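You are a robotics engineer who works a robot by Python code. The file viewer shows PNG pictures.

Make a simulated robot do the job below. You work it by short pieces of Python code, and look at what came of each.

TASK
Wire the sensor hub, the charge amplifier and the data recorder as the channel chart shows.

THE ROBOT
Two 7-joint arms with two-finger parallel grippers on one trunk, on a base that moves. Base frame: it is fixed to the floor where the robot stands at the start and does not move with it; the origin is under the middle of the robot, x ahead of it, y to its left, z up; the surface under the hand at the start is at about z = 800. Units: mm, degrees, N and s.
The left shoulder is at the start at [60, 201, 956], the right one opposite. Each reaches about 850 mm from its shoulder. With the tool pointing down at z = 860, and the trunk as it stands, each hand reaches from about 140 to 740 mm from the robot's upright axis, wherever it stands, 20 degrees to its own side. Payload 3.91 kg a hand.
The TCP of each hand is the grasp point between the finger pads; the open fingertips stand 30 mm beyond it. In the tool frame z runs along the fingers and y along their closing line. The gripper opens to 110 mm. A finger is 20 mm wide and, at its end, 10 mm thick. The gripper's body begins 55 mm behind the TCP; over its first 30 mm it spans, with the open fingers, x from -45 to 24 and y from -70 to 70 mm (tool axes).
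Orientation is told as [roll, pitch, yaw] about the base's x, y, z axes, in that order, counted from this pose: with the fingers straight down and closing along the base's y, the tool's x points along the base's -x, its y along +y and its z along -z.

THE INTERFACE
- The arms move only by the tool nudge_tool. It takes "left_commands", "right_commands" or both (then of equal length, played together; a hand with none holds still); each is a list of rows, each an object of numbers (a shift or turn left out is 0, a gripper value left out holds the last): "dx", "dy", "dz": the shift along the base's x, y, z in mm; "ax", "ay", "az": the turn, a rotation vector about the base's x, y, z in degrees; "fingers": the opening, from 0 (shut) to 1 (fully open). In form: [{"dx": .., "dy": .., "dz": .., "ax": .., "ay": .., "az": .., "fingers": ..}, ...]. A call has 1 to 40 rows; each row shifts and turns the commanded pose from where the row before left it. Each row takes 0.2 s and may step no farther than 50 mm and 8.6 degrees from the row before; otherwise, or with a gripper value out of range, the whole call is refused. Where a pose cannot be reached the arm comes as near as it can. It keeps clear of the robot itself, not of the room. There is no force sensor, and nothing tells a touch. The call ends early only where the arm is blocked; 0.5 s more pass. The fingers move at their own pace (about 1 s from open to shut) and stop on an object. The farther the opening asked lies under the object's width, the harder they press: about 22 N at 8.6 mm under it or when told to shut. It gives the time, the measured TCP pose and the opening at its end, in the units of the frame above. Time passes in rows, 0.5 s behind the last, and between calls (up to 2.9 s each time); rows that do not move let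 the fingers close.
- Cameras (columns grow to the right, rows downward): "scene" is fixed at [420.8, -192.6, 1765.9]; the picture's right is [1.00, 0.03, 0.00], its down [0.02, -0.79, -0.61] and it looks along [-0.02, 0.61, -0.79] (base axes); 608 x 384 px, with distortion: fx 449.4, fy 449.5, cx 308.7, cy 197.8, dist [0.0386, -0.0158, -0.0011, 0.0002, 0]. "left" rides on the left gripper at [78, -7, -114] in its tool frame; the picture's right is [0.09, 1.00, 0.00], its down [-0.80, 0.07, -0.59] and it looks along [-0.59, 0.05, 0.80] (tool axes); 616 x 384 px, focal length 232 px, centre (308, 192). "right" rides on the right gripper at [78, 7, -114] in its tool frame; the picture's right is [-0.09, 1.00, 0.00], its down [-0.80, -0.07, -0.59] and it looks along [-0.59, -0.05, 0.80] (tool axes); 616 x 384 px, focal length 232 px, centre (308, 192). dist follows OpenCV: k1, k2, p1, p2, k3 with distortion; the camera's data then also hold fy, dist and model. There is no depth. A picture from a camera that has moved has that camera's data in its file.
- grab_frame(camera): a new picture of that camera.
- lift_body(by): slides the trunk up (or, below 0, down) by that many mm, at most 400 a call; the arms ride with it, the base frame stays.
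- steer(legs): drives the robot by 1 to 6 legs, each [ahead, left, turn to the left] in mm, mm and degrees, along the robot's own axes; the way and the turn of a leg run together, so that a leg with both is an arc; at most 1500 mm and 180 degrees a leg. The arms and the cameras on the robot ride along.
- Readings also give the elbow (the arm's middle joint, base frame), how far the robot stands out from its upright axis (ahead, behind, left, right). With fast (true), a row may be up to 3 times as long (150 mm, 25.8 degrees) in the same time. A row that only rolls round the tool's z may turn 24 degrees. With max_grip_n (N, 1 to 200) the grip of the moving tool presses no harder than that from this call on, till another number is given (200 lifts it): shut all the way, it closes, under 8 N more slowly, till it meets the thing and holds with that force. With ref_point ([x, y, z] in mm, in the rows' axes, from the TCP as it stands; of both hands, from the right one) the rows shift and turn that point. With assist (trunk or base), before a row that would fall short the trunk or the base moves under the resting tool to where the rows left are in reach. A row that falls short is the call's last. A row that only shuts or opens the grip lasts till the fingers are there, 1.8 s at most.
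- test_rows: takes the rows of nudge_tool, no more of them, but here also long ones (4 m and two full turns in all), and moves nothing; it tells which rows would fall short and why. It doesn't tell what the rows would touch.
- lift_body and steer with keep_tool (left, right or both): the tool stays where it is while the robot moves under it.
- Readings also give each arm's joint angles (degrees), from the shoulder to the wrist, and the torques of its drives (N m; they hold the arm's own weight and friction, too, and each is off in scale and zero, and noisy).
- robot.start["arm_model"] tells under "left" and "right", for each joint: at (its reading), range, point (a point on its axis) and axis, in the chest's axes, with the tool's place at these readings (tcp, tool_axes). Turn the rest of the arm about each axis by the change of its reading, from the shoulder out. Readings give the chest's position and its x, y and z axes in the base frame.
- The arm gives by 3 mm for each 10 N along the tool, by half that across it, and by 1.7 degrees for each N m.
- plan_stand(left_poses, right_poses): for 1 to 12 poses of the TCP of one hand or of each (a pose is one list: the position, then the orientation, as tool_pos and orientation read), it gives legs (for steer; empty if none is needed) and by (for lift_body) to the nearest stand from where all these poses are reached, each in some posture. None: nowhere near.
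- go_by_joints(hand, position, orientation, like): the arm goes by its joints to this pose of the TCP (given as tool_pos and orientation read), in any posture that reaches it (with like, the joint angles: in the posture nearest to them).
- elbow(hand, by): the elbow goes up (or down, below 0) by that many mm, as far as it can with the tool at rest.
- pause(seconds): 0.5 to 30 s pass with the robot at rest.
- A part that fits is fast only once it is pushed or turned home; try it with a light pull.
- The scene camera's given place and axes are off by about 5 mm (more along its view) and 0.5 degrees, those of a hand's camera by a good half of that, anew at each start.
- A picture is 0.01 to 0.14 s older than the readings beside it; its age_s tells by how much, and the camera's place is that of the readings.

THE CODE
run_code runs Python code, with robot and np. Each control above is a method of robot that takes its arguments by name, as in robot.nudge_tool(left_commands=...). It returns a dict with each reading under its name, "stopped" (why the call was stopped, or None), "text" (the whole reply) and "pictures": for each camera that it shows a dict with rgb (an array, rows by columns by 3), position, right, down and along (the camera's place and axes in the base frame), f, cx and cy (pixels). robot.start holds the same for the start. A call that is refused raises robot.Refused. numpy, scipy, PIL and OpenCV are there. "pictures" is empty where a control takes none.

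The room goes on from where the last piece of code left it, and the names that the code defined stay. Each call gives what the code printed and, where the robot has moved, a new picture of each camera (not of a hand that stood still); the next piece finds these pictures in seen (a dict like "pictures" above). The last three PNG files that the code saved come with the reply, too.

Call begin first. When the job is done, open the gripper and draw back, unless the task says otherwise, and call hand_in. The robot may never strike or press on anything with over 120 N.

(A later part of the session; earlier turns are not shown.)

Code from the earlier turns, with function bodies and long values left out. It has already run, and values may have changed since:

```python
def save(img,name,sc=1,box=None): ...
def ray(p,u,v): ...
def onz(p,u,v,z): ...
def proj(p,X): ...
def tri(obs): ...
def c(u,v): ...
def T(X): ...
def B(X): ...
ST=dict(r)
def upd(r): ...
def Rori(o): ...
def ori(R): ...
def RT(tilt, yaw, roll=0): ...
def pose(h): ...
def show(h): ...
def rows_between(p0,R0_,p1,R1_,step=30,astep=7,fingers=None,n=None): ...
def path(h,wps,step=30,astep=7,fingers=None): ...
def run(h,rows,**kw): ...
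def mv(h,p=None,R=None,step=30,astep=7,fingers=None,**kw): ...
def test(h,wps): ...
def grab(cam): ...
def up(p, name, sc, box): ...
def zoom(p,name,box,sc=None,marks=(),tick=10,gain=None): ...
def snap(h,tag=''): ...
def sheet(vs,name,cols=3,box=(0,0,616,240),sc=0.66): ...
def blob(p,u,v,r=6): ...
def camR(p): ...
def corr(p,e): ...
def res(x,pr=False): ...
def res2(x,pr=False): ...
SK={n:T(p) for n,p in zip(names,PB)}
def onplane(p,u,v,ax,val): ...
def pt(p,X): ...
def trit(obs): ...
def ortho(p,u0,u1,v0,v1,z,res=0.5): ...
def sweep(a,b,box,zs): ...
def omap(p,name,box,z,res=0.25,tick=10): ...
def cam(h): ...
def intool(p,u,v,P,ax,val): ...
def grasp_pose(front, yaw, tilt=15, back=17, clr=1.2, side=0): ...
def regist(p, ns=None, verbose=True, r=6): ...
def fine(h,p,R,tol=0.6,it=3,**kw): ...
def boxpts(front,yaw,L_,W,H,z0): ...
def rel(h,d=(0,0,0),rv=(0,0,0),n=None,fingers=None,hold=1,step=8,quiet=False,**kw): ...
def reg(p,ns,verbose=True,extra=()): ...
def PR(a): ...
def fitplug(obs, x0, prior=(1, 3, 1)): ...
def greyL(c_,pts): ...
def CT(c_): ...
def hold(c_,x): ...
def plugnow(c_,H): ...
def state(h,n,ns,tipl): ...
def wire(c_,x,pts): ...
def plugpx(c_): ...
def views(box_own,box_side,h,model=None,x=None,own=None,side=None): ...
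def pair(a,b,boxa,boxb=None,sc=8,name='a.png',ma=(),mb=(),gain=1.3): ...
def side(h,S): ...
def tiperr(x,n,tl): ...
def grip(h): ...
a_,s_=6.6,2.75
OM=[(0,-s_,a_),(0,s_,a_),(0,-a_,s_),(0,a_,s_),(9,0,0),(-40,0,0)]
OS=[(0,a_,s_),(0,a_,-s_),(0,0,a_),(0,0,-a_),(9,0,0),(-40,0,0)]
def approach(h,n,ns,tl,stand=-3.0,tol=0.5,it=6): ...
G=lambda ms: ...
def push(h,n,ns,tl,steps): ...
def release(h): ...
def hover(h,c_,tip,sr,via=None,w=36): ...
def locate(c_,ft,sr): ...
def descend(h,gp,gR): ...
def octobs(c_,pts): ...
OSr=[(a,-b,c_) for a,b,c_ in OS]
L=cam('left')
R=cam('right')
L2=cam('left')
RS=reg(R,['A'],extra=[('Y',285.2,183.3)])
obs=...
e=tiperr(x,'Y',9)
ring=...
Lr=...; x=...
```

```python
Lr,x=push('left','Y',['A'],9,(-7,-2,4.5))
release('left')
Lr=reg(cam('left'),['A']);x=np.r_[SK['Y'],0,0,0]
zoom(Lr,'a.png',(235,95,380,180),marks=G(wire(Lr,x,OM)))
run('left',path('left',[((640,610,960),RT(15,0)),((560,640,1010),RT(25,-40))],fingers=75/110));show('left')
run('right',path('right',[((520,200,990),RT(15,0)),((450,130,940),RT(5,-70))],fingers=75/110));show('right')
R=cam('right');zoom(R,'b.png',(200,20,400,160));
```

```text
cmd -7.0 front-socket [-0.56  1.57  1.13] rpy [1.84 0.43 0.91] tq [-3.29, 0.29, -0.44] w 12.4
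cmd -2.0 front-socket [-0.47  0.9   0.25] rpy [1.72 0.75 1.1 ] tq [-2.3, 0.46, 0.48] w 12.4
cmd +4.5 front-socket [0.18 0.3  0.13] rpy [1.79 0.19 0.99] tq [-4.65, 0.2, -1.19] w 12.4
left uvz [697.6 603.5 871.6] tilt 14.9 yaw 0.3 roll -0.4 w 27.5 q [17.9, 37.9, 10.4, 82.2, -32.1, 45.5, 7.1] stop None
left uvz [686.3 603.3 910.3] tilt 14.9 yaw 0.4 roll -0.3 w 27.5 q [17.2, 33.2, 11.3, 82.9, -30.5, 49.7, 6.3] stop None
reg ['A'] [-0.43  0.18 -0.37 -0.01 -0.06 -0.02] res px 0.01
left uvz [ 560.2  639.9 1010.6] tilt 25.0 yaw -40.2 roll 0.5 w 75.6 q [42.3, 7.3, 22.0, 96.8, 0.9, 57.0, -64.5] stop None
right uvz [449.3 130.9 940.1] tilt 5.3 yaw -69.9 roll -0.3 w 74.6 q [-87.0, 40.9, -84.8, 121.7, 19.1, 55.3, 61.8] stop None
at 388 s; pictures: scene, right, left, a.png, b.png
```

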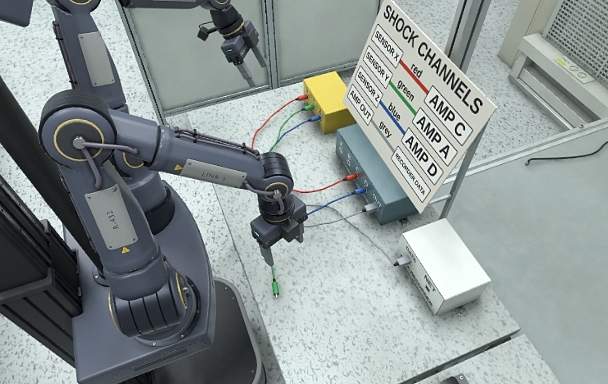

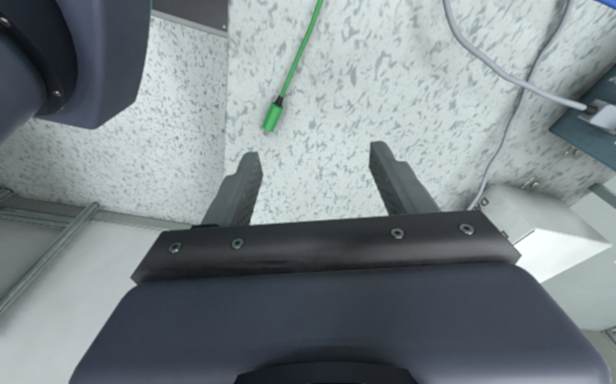

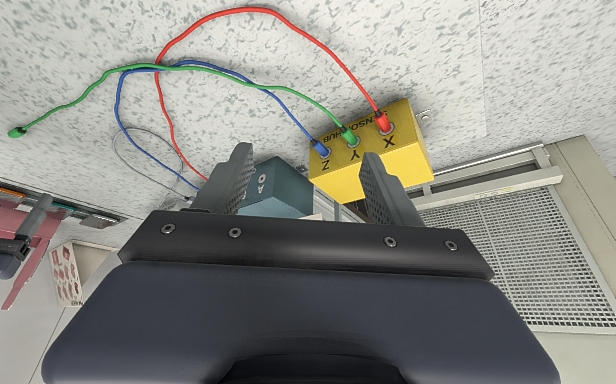

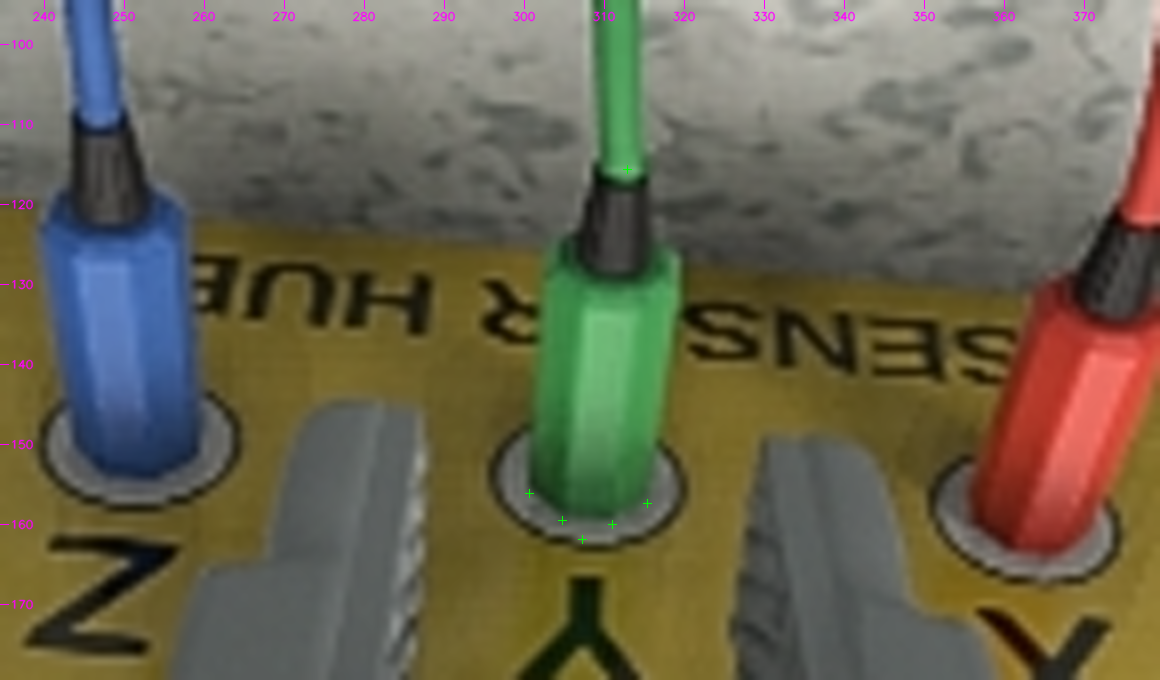

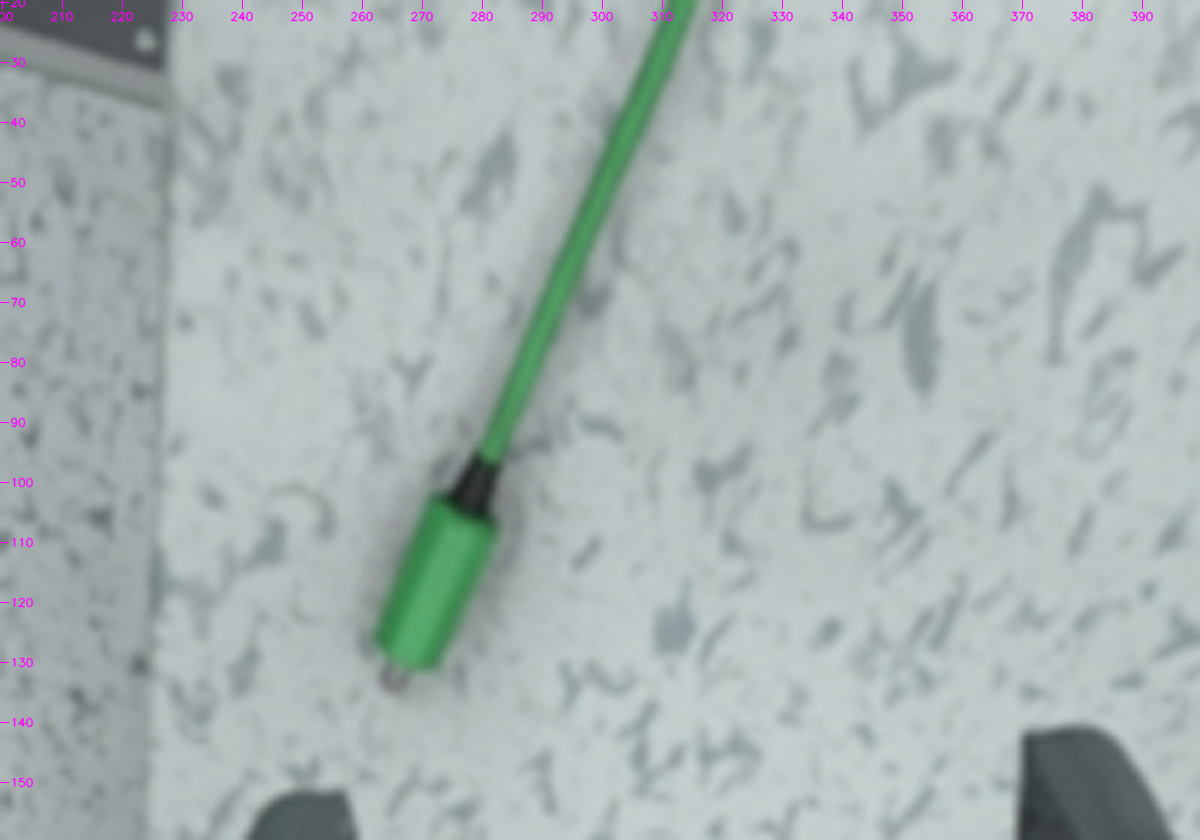

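```python
ZT=799.7
R=hover('right',R,(264.6,134.5),(281.3,96))
```

```text
front [409.5   88.81 806.5 ] yaw -102.5 len 48.4
every row is in reach
right uvz [415.8 114.2 864. ] tilt 14.7 yaw -102.2 roll -0.1 w 35.7 q [-81.2, 59.1, -79.1, 129.6, 32.8, 48.2, 83.9] stop None
at 390 s; pictures: scene, right, a.png
```

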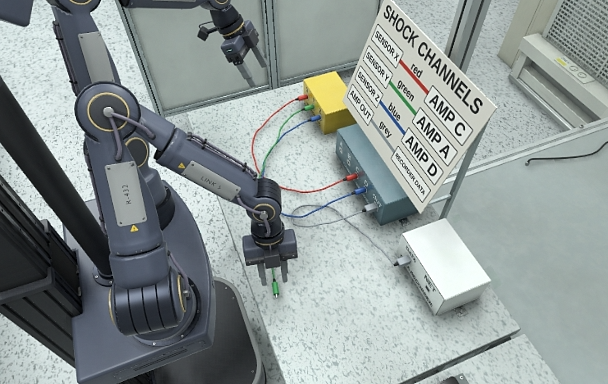

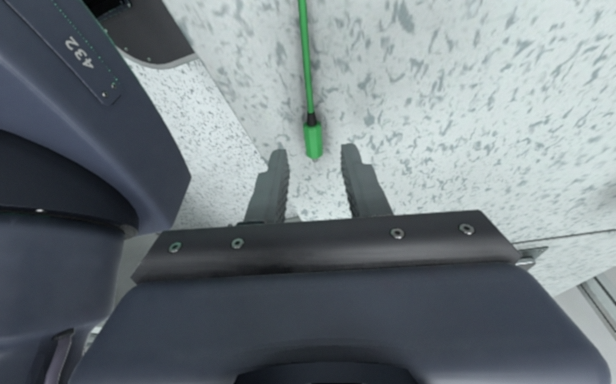

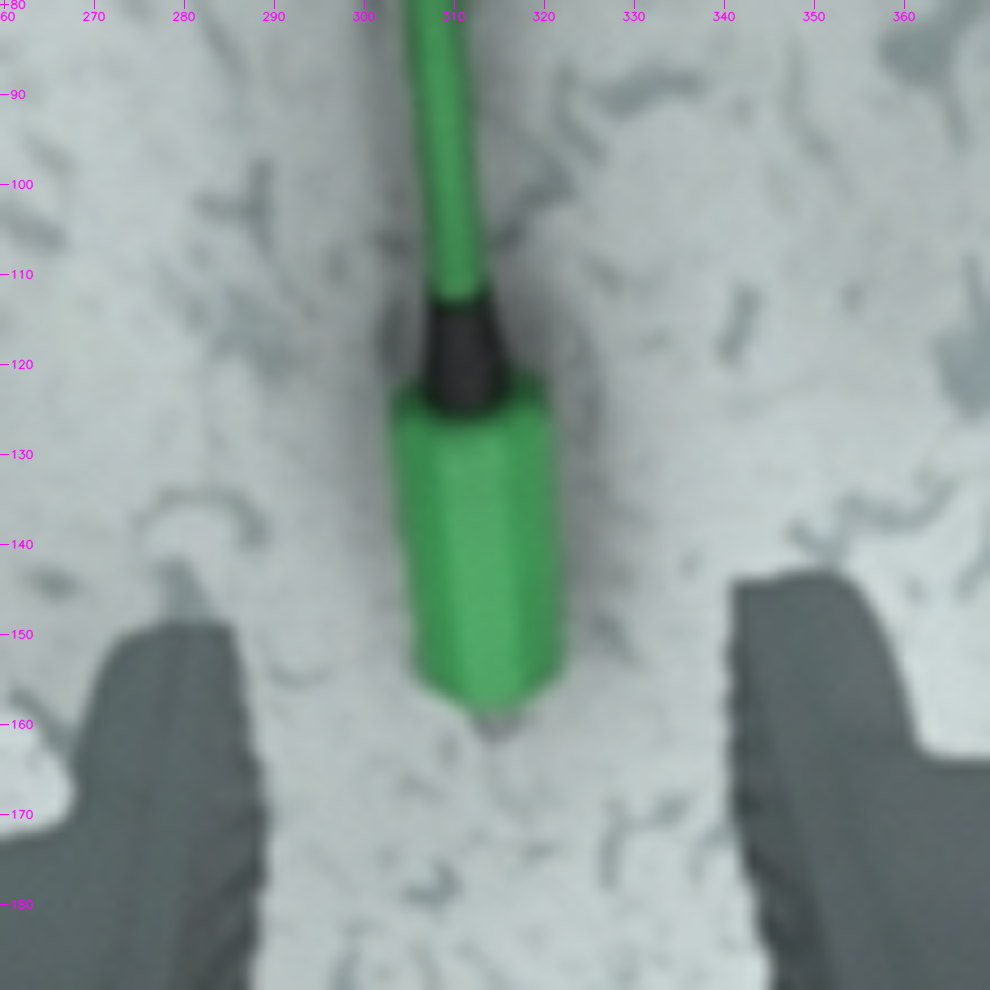

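```python
fr,yaw=locate(R,(314.2,158.7),(310.4,111.5))
gp,gR=grasp_pose(fr,yaw,back=17,clr=1.4);print(gp)
w=[((450,170,940),RT(15,-85)),((520,280,1010),RT(15,-45)),((580,390,990),RT(15,-10)),((625,410,920),RT(15,0)),((668,410.1,871),RT(15,0))]
t=test('right',w+[((708,410.1,871),RT(15,0))])
if 'every row' in t['text']:
    descend('right',gp,gR)
    grip('right');Rb=cam('right');GZ=pose('right')[0][2]
    rel('right',(5,10,45),step=10);Rc=cam('right');pair(Rb,Rc,(280,125,350,205))
    w[-1]=((668,410.1,844.2+GZ-806.3+0.7),RT(15,0))
    run('right',path('right',w,step=18));show('right')
```

```text
front [410.13  87.72 813.1 ] rear [418.72 126.47 806.5 ] len 39.7 yaw -102.5
[415.49 111.9  832.67]
every row is in reach
right uvz [415.  113.2 838.2] tilt 15.1 yaw -102.8 roll 0.2 w 35.7 q [-77.6, 60.9, -74.1, 130.9, 36.3, 43.2, 83.1] stop None
right uvz [415.6 111.8 834.5] tilt 15.1 yaw -102.8 roll 0.2 w 35.7 q [-76.5, 61.3, -73.2, 130.7, 36.9, 42.4, 82.8] stop None
right uvz [415.1 111.5 833. ] tilt 15.0 yaw -102.8 roll 0.2 w 35.7 q [-76.4, 61.2, -72.9, 131.0, 37.0, 42.0, 82.6] stop None
right uvz [415.2 111.9 833.8] tilt 14.9 yaw -102.9 roll 0.1 w 12.7 q [-76.1, 61.0, -72.9, 130.9, 37.1, 41.9, 82.4] stop None
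right uvz [420.7 121.5 877.2] tilt 14.9 yaw -102.9 roll 0.1 w 12.7 q [-83.3, 58.9, -81.0, 127.6, 31.0, 51.8, 86.4] stop None
right uvz [667.4 410.7 872.2] tilt 15.3 yaw 0.2 roll -0.0 w 12.7 q [-58.4, 72.9, -45.0, 62.3, 21.9, 54.6, 24.8] stop None
at 403 s; pictures: scene, right, a.png
```

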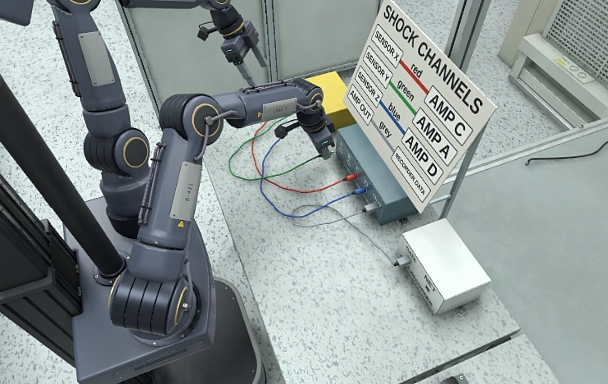

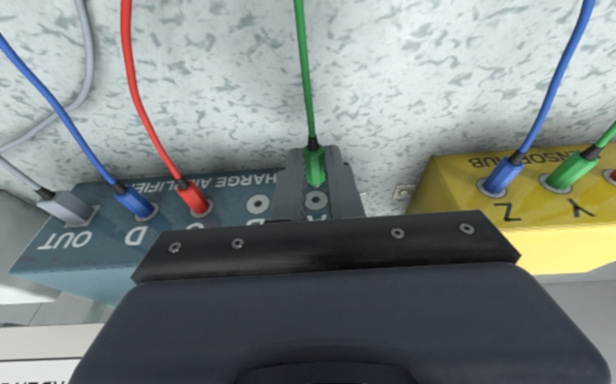

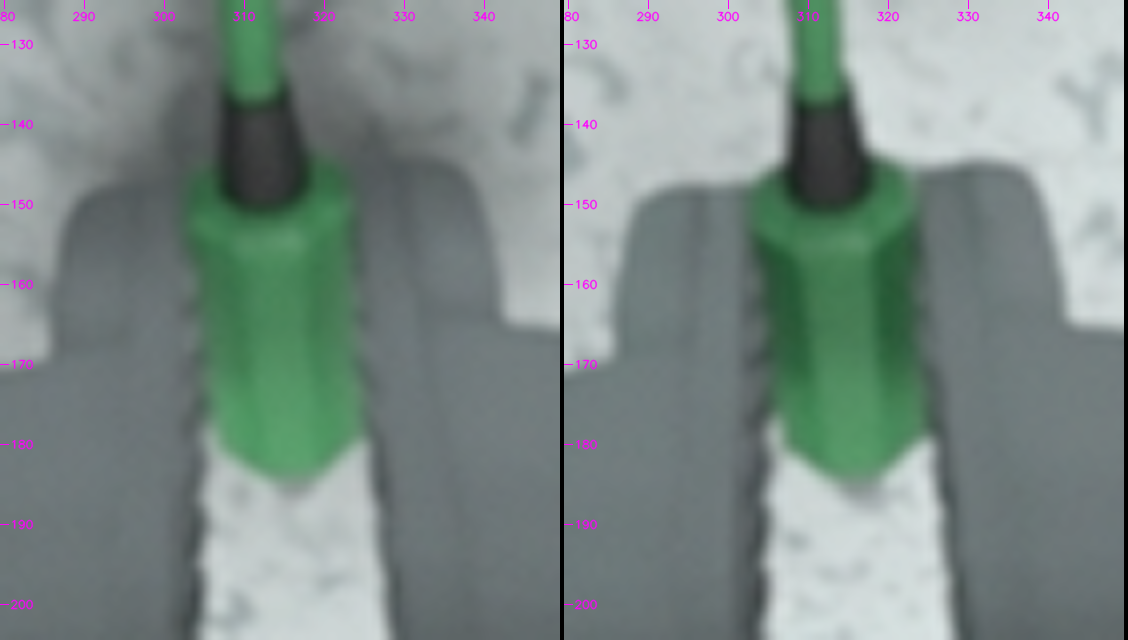

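```python
w=[((630,560,960),RT(38,-74)),((646,518,897),RT(38,-74))]
t=test('left',w)
if 'every row' in t['text']:
    run('left',path('left',w,step=18,fingers=75/110));show('left')
L=cam('left');R=cam('right');regist(L,['A','B']);regist(R,['A','B'])
zoom(R,'a.png',(285,125,345,215),gain=1.3);zoom(L,'b.png',(270,145,365,205),gain=1.3);
```

```text
every row is in reach
left uvz [645.8 516.  896.5] tilt 38.0 yaw -73.8 roll -0.5 w 75.6 q [36.5, 37.4, 30.4, 87.9, 0.6, 52.5, -88.4] stop None
   A [339.15 175.54   9.23   0.07  -0.46]
   B [317.57 197.53 159.2   -4.91  10.74]
   A [315.89 200.04  36.33   2.07   1.07]
   B [258.03 204.11  34.25   2.02   1.  ]
at 406 s; pictures: scene, left, a.png, b.png
```

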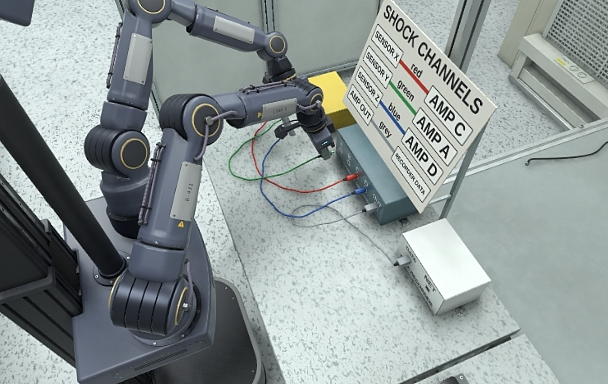

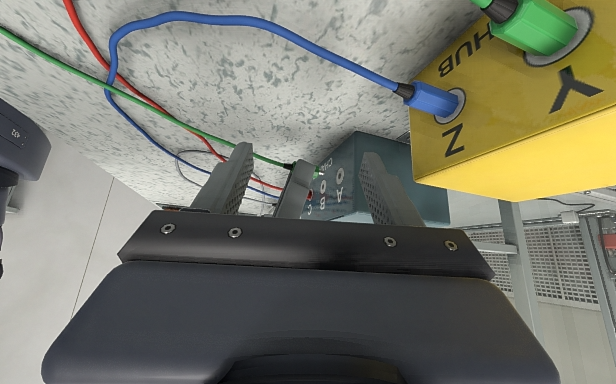

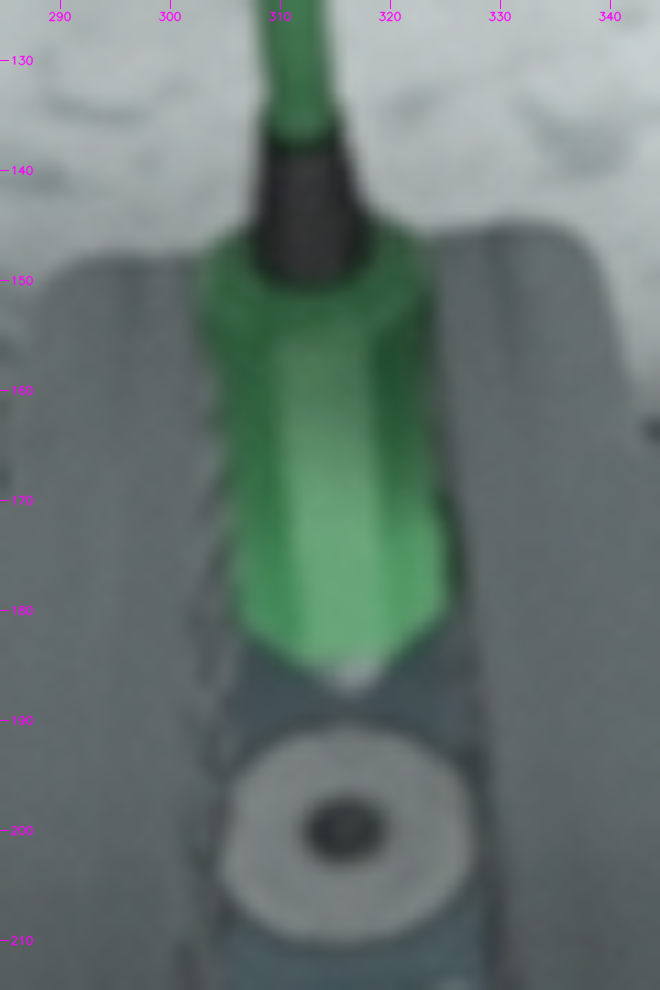

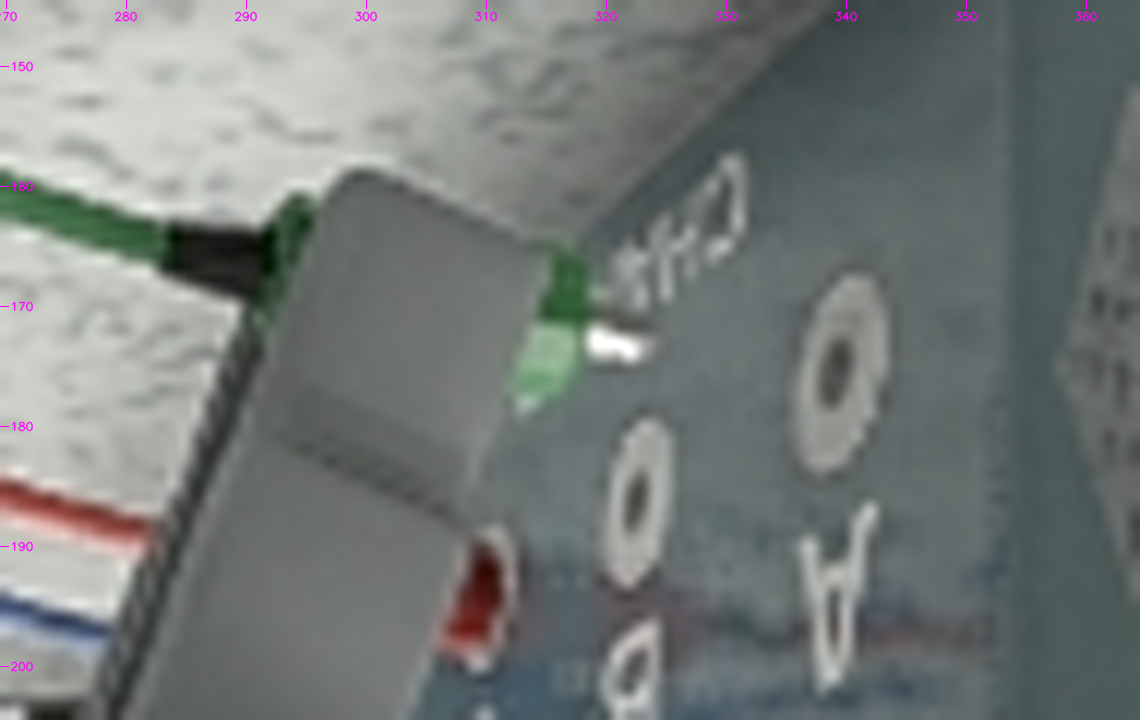

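```python
Rr_=reg(R,['A','B']);LS=reg(L,[] or ['A'],extra=[('A',339.6,175.6),('B',322.8,186.3)])
obs=octobs(Rr_,[(312.6,185.2),(319.4,184.6),(309.4,156),(317.9,155.5),(306.5,181.3),(325.2,179.6),(311.7,135.3)])+[(LS,(0,a_,s_),(318.4,171.6)),(LS,(0,a_,-s_),(318.8,167)),(LS,(9,0,0),(324.2,172.9)),(LS,(-40,0,0),(282.8,165))]
x=fitplug(obs,[692,409,845,0,0,0],prior=(3,3,1));HP=hold(Rr_,x);print(tiperr(x,'A',9))
pair(Rr_,LS,(290,130,340,212),(276,152,350,192),ma=G(wire(Rr_,x,OM)),mb=G(wire(LS,x,OS)),sc=9,name='b.png')
e=tiperr(x,'A',9)
rel('right',(-11-e[0],-0.6*e[1],-0.6*e[2]),n=3,hold=2)
Rr_,x=state('right','A',['A','B'],9);e=tiperr(x,'A',9)
rel('right',(-3.5-e[0],-0.5*e[1],-0.5*e[2]),n=3,hold=2)
Rr_,x=state('right','A',['B'],9)
Lr=side('left',LS);pair(Rr_,Lr,(290,130,340,212),(276,152,350,192),ma=G(wire(Rr_,x,OM)),mb=G(wire(Lr,x,OS)),sc=9)
```

```text
reg ['A', 'B'] [-1.44 -0.71  0.07  0.05 -0.09 -0.02] res px 0.02
reg ['A', 'A', 'B'] [-0.21  0.21 -0.15 -0.07 -0.04 -0.01] res px 0.25
plug [690.57 411.41 844.94  -1.38   0.35   0.05] res [-0.2 -0.4  0.5 -0.4 -0.1  0.7  0.   0.4  0.4  0.1 -0.6  0.1 -0.  -0.8
  0.5  0.2  0.3  0.3 -0.2  0.  -0.2 -0. ]
[-20.38   1.34   0.85]
right uvz [677.5 409.9 872.3] tilt 15.3 yaw 0.3 roll 0.1 w 12.7 q [-56.9, 73.6, -44.9, 59.7, 21.7, 55.7, 24.7] stop None
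reg ['A', 'B'] [-0.78 -0.13 -0.02  0.01 -0.06  0.1 ] res px 0.06
front-socket [-18.68   0.87   1.77] tip-socket [-9.68  0.87  1.83] roll,pitch,yaw [-1.37  0.36  0.  ]
right uvz [683.  408.5 870.9] tilt 15.1 yaw 0.3 roll -0.1 w 12.7 q [-55.8, 74.2, -44.8, 58.1, 21.6, 56.3, 24.6] stop None
reg ['B'] [-0.07 -1.26 -0.02  0.08 -0.01  0.02] res px 0.01
front-socket [-12.1   -0.28   0.71] tip-socket [-3.1  -0.26  0.75] roll,pitch,yaw [-1.37  0.24  0.12]
at 409 s; pictures: scene, right, b.png, a.png
```

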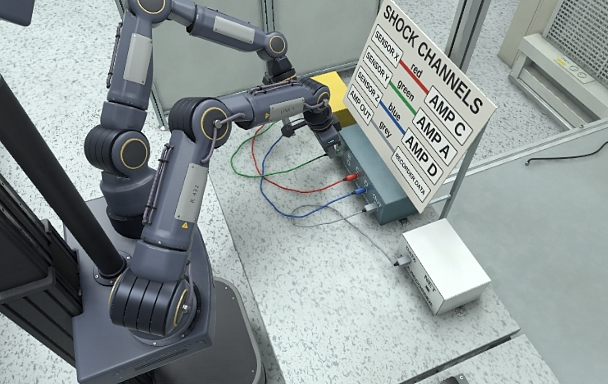

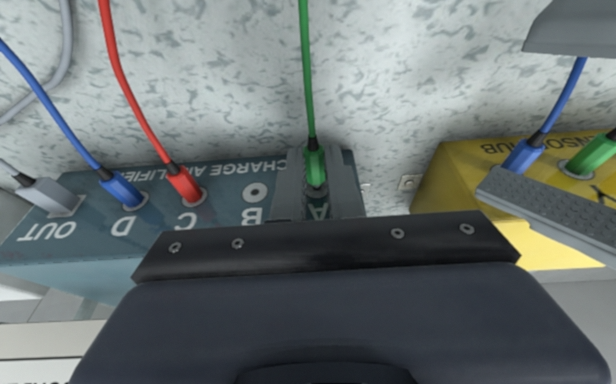

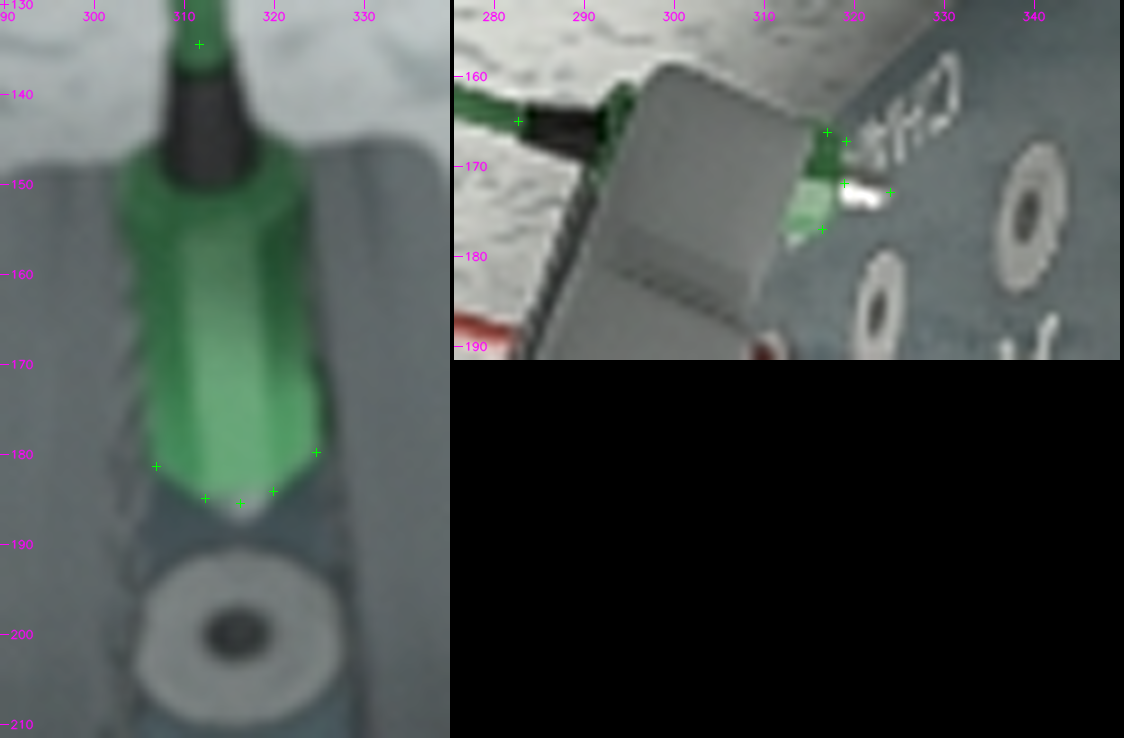

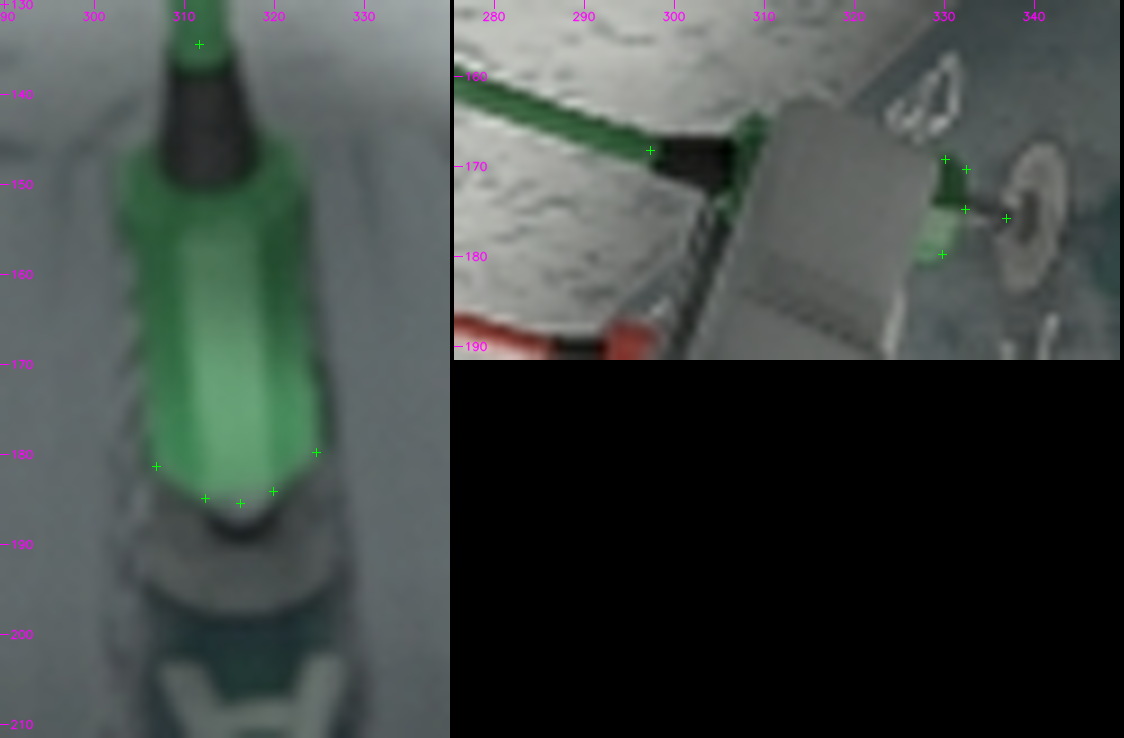

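```python
rel('right',(6.5,0,-0.4),n=5,hold=2)
Rr_,x=state('right','A',['B'],9);print(ST['right_joint torques'])
if x[0]-SK['A'][0]>-8 and ST['right_joint torques'][5]>-1.4:
    Rr_,x=push('right','A',['B'],9,(4,3,3,2,1.5))
Lr=side('left',LS);pair(Rr_,Lr,(290,130,340,212),(276,152,350,192),ma=G(wire(Rr_,x,OM)),mb=G(wire(Lr,np.r_[SK['A'],0,0,0],OS)),sc=9)
```

```text
right uvz [689.2 409.9 871.5] tilt 15.0 yaw 0.3 roll -0.0 w 12.7 q [-54.8, 74.8, -44.7, 56.2, 21.6, 57.5, 24.5] stop None
reg ['B'] [ 0.14 -0.91  0.02  0.06  0.01  0.01] res px 0.01
front-socket [-6.76 -0.37 -0.27] tip-socket [ 2.24 -0.35 -0.27] roll,pitch,yaw [-1.39 -0.    0.17]
[-5.02, -21.97, -3.95, -7.39, -0.39, -0.95, -0.01]
cmd +4.0 front-socket [-5.03 -0.13  0.18] rpy [-1.41 -0.26  0.12] tq [-7.35, -0.54, -1.81] w 12.7
cmd +3.0 front-socket [-2.95  0.3   1.08] rpy [-1.44 -0.38 -0.02] tq [-7.42, -0.47, -2.21] w 12.7
cmd +3.0 front-socket [-0.21  0.13  0.57] rpy [-1.5  -0.72 -0.12] tq [-8.7, -0.58, -3.01] w 12.7
cmd +2.0 front-socket [ 0.19 -0.07  0.16] rpy [-1.5  -0.75 -0.06] tq [-9.05, -0.72, -3.52] w 12.7
cmd +1.5 front-socket [ 0.15 -0.05  0.23] rpy [-1.43 -0.96  0.01] tq [-9.94, -0.97, -4.68] w 12.7
at 415 s; pictures: scene, right, a.png
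```

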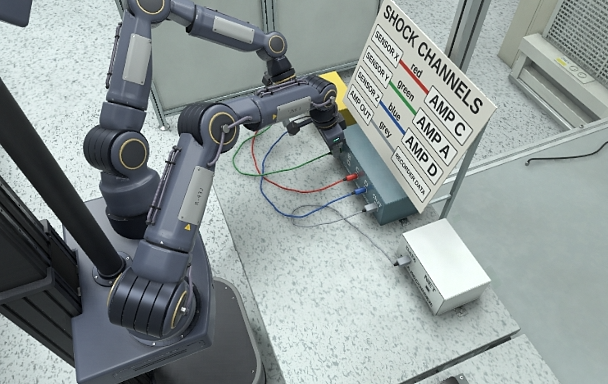

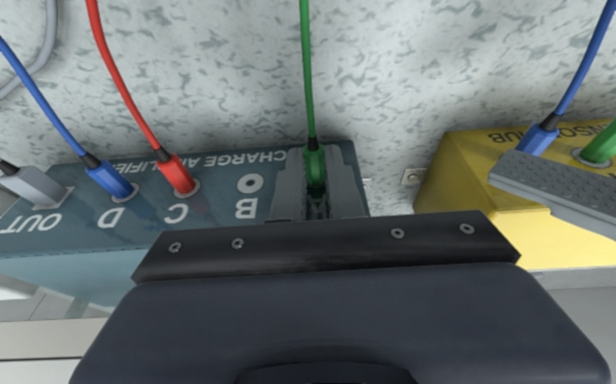

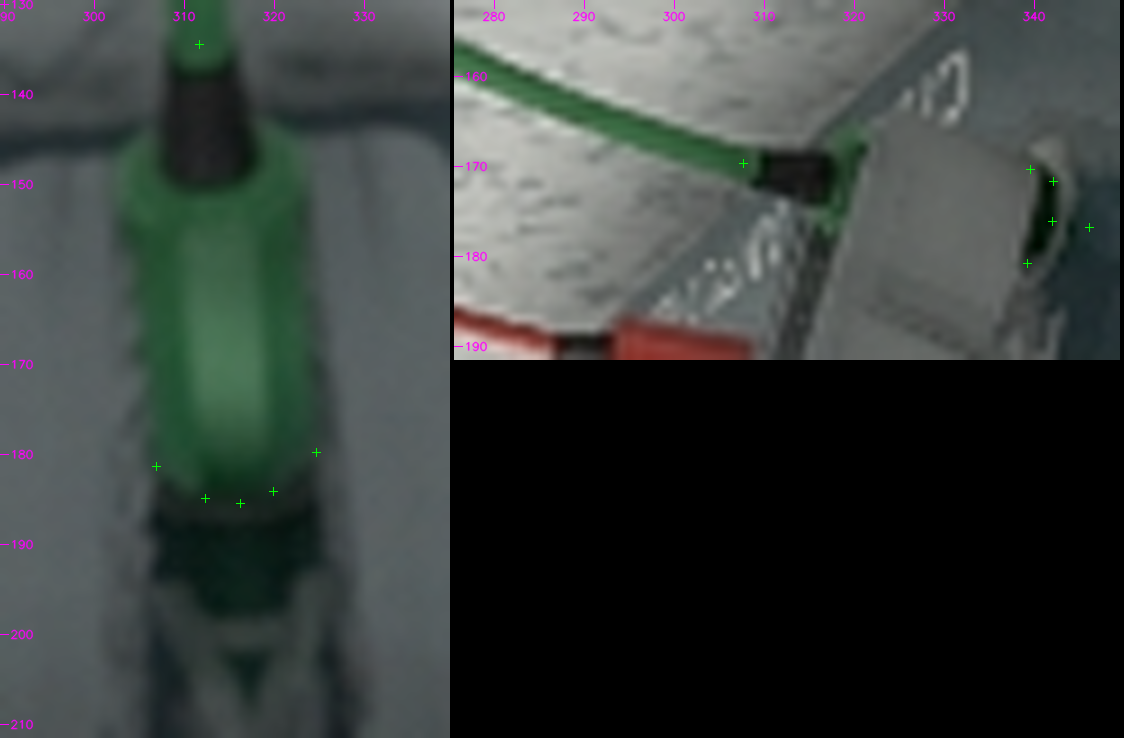

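```python
Rr_,x=push('right','A',['B'],9,(-8,-2,4.5))
release('right')
Lr=side('left',LS);Rr_=reg(cam('right'),['B']);x=np.r_[SK['A'],0,0,0]
pair(Rr_,Lr,(285,100,345,180),(276,152,350,192),ma=G(wire(Rr_,x,OM)),mb=G(wire(Lr,x,OS)),sc=9)
run('right',path('right',[((630,400,970),RT(15,0)),((560,150,990),RT(20,0)),((590,100,950),RT(22,0))],fingers=1));show('right')
run('left',path('left',[((630,540,970),RT(35,-60)),((620,600,950),RT(15,0))],fingers=1));show('left')
F1=cam('left');F3=cam('right')
mv('left',(620,330,950),RT(15,0));F2=cam('left')
zoom(F1,'b.png',(215,60,395,190));zoom(F2,'c.png',(140,60,420,190));
```

```text
cmd -8.0 front-socket [-0.75  0.34  0.93] rpy [-1.32  0.02 -0.03] tq [-6.08, -0.12, -0.81] w 12.7
cmd -2.0 front-socket [-0.47  0.18  0.54] rpy [-1.27  0.42  0.13] tq [-5.1, 0.13, 0.52] w 12.7
cmd +4.5 front-socket [0.08 0.   0.2 ] rpy [-1.4  -0.2  -0.05] tq [-7.22, -0.18, -1.35] w 12.7
right uvz [696.4 409.7 870.2] tilt 15.0 yaw 0.1 roll -0.1 w 27.8 q [-54.1, 75.9, -45.6, 54.0, 22.6, 58.5, 24.3] stop None
right uvz [686.4 408.4 910. ] tilt 15.0 yaw 0.1 roll -0.1 w 27.8 q [-56.0, 71.9, -46.3, 54.9, 21.3, 61.9, 24.6] stop None
reg ['B'] [-0.53 -0.8  -0.22  0.06 -0.05  0.01] res px 0.01
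right uvz [589.7  98.6 952.6] tilt 22.0 yaw 0.4 roll -0.3 w 109.7 q [-58.9, 28.7, -60.3, 110.7, 7.0, 32.8, -3.2] stop None
left uvz [619.3 602.6 951.1] tilt 14.9 yaw 0.2 roll -0.1 w 110.1 q [11.2, 19.5, 2.3, 95.6, -23.7, 48.5, 1.9] stop None
left uvz [619.3 329.4 949.9] tilt 14.8 yaw -0.5 roll 0.2 w 110.1 q [-21.7, 33.8, 6.1, 93.7, -35.7, 53.3, 45.7] stop None
at 430 s; pictures: scene, right, left, a.png, b.png, c.png
```

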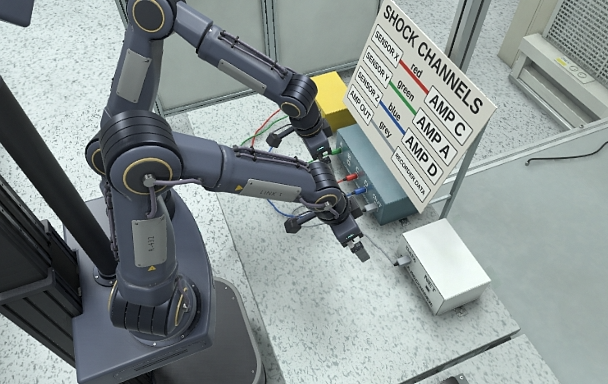

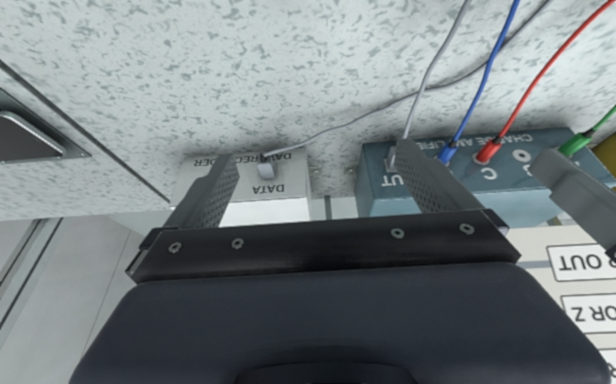

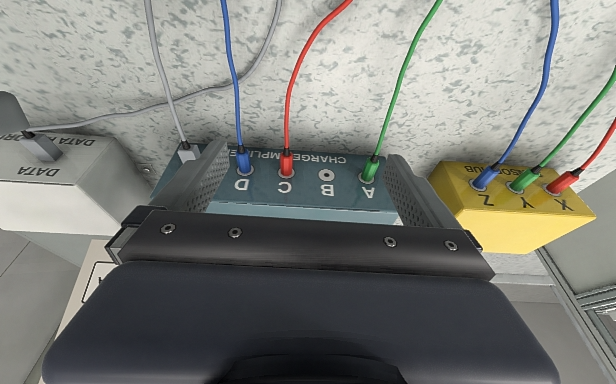

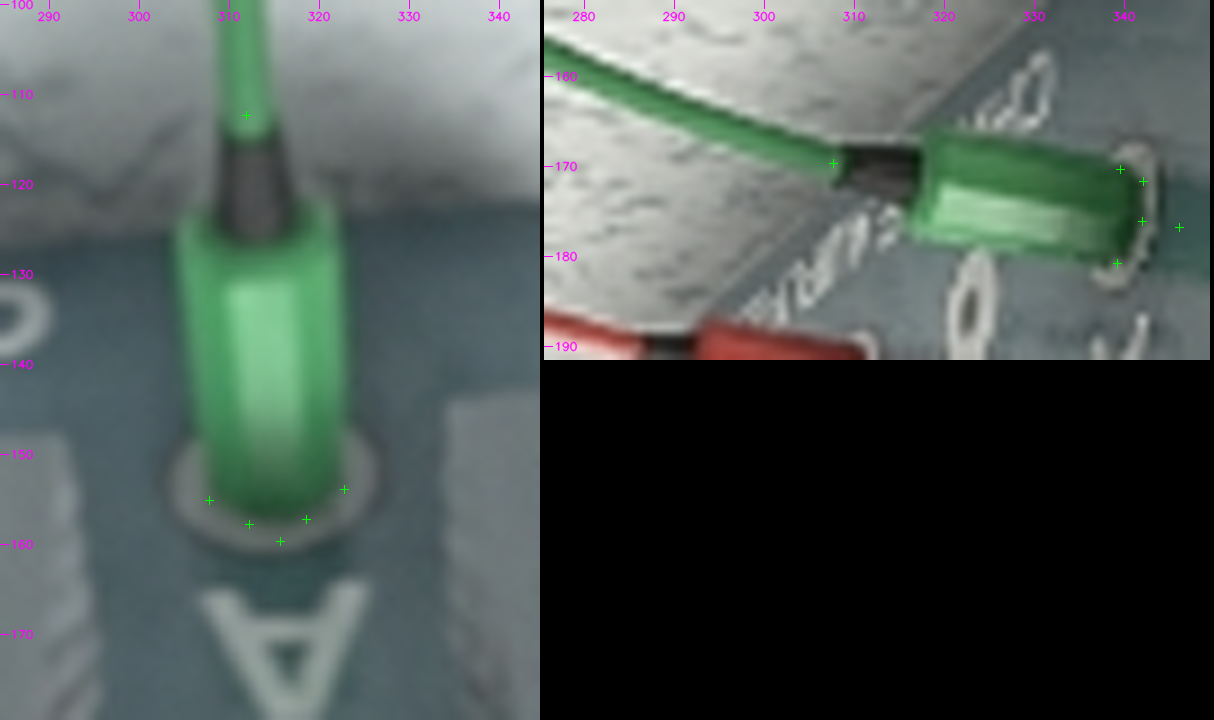

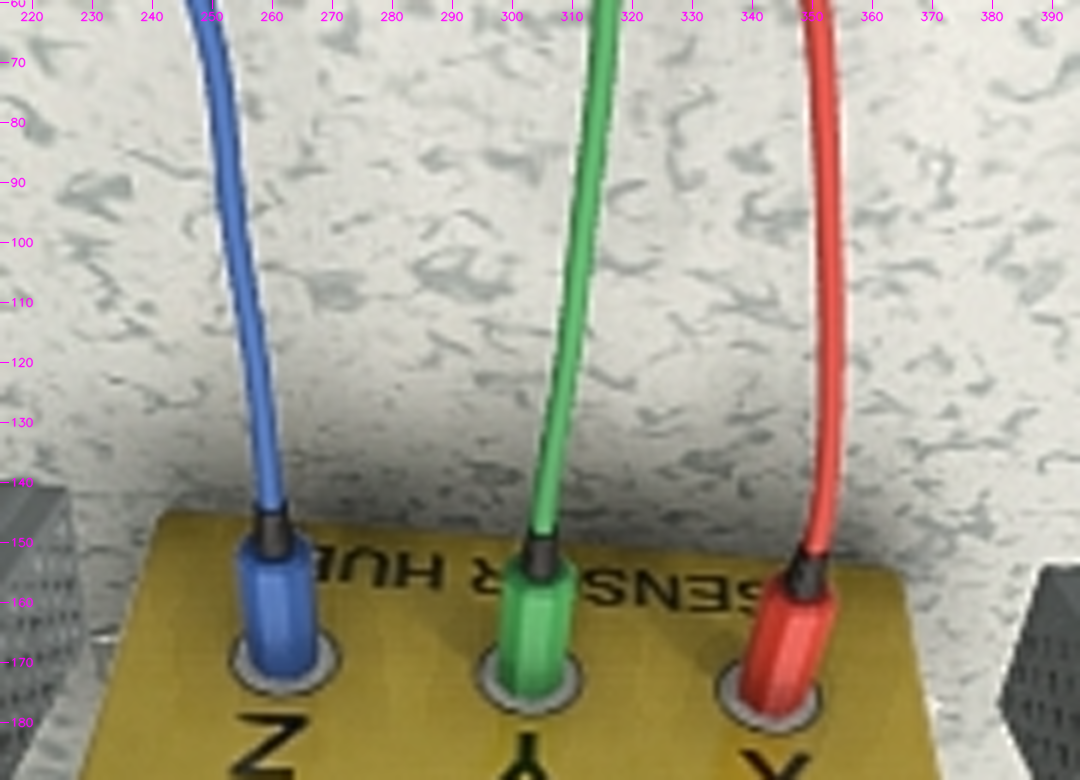

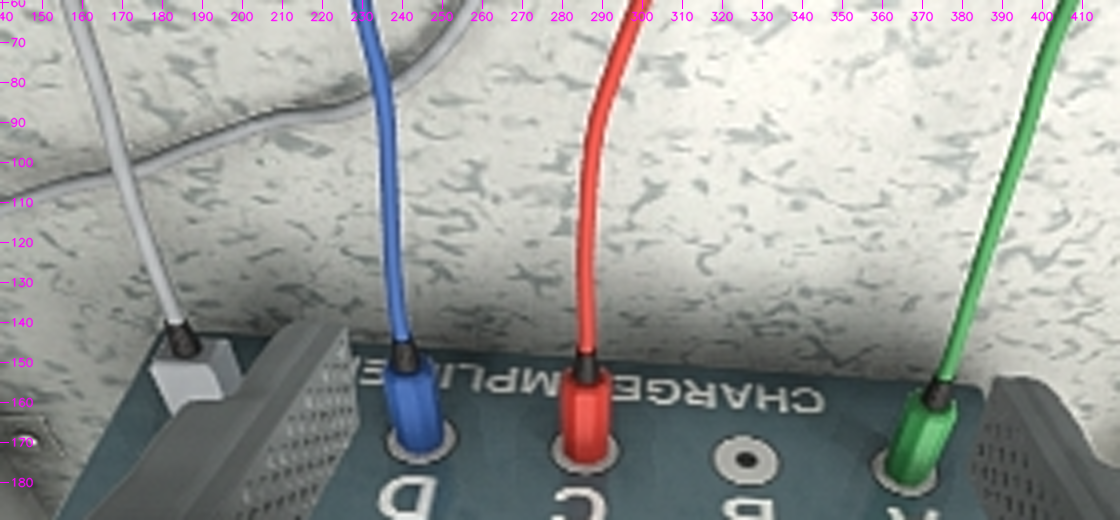

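```python
mv('right',(470,-40,1050),RT(10,0))
mv('left',(640,125,950),RT(18,0));F4=reg(cam('left'),['B','NET'])
ms=[]
for n in('OUT','DATA'): ms+=G(wire(F4,np.r_[SK[n],0,0,0],[(0,-8.5,6),(0,8.5,6),(-28,-8.5,6),(-28,8.5,6),(-40,0,0)]))
zoom(F4,'a.png',(200,90,420,200),marks=ms)
run('left',path('left',[((560,350,1030),RT(12,0)),((400,680,1090),RT(5,0))]));show('left')
mv('right',(330,-120,1090),RT(5,0))
upd(robot.pause(seconds=2))
Sx=robot.grab_frame(camera='scene')['pictures']['scene'];save(Sx['rgb'],'b.png',3,(170,0,530,384))
```

```text
right uvz [ 467.6  -37.6 1051.4] tilt 10.2 yaw -0.4 roll 0.8 w 109.7 q [-105.4, 17.0, -124.4, 107.6, -0.8, 65.9, -19.8] stop None
left uvz [640.6 124.6 950.5] tilt 18.1 yaw 0.1 roll 0.3 w 110.1 q [-40.7, 58.6, 5.7, 61.6, -35.7, 65.1, 57.8] stop None
reg ['B', 'NET'] [-0.02  0.53 -0.1  -0.05  0.01 -0.05] res px 0.01
left uvz [ 399.9  682.8 1086.2] tilt 5.2 yaw -0.2 roll -0.0 w 110.1 q [-1.0, -15.9, -17.7, 101.2, -22.5, 83.2, -16.7] stop None
right uvz [ 331.9 -120.  1089.1] tilt 5.2 yaw -0.0 roll -0.3 w 109.7 q [-69.6, 41.1, -146.9, 108.0, 22.9, 86.0, -78.7] stop None
at 444 s; pictures: scene, right, left, a.png, b.png
```

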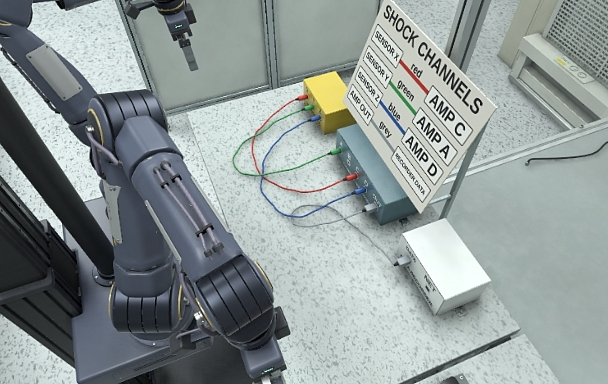

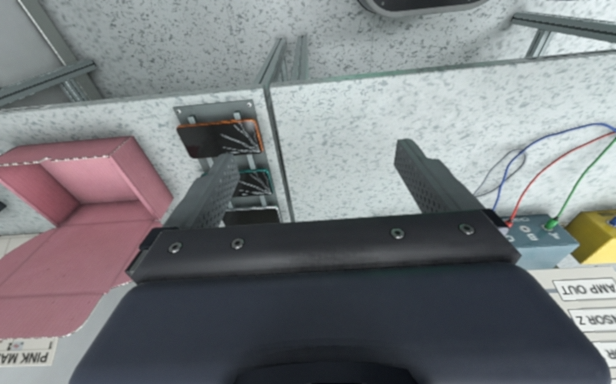

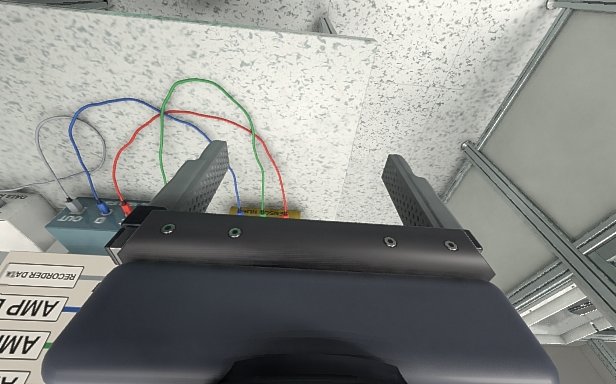

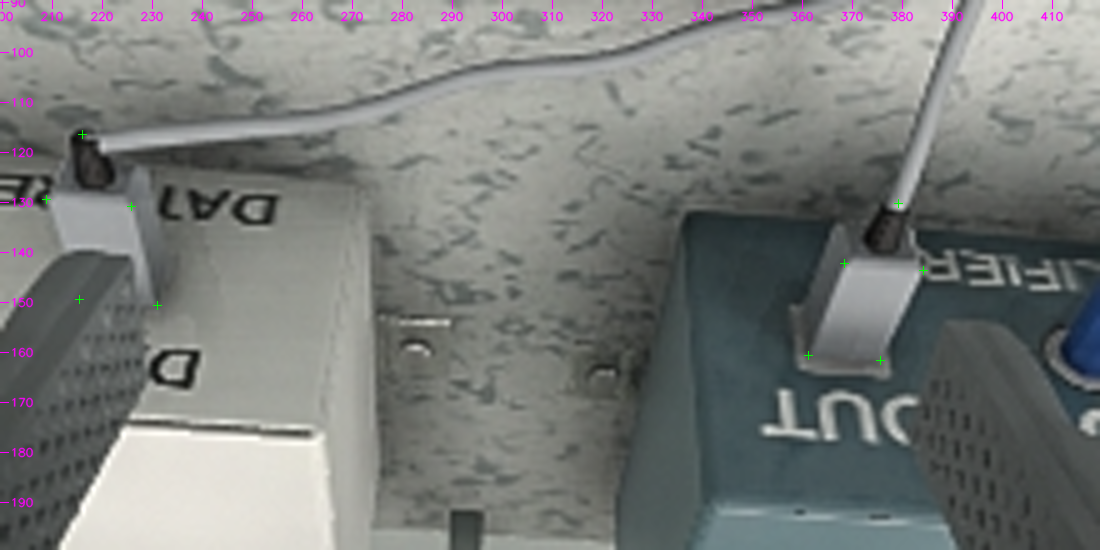

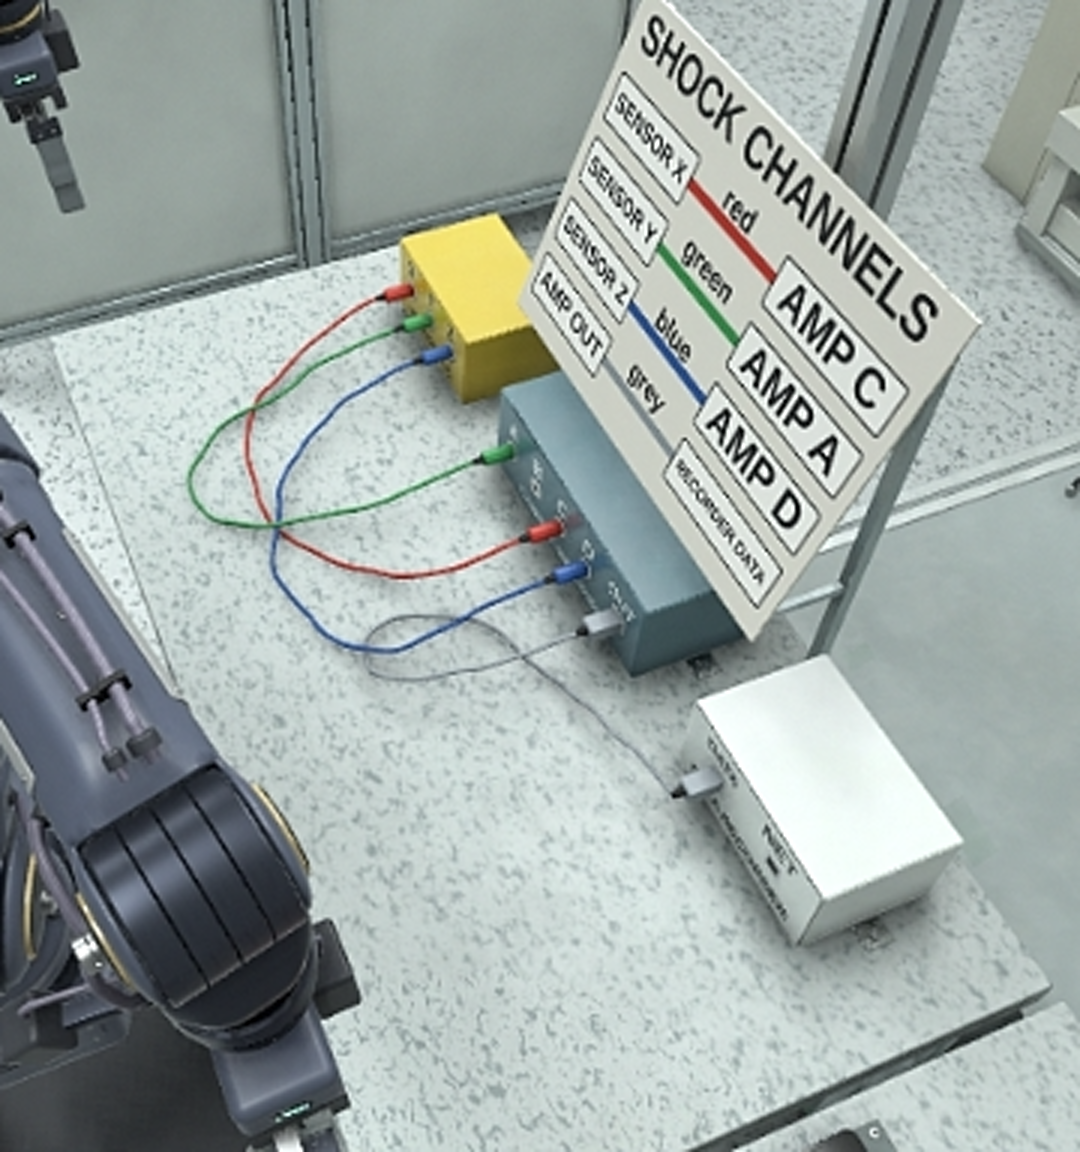

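Request:
hand_in()

```text
Handed in.
```

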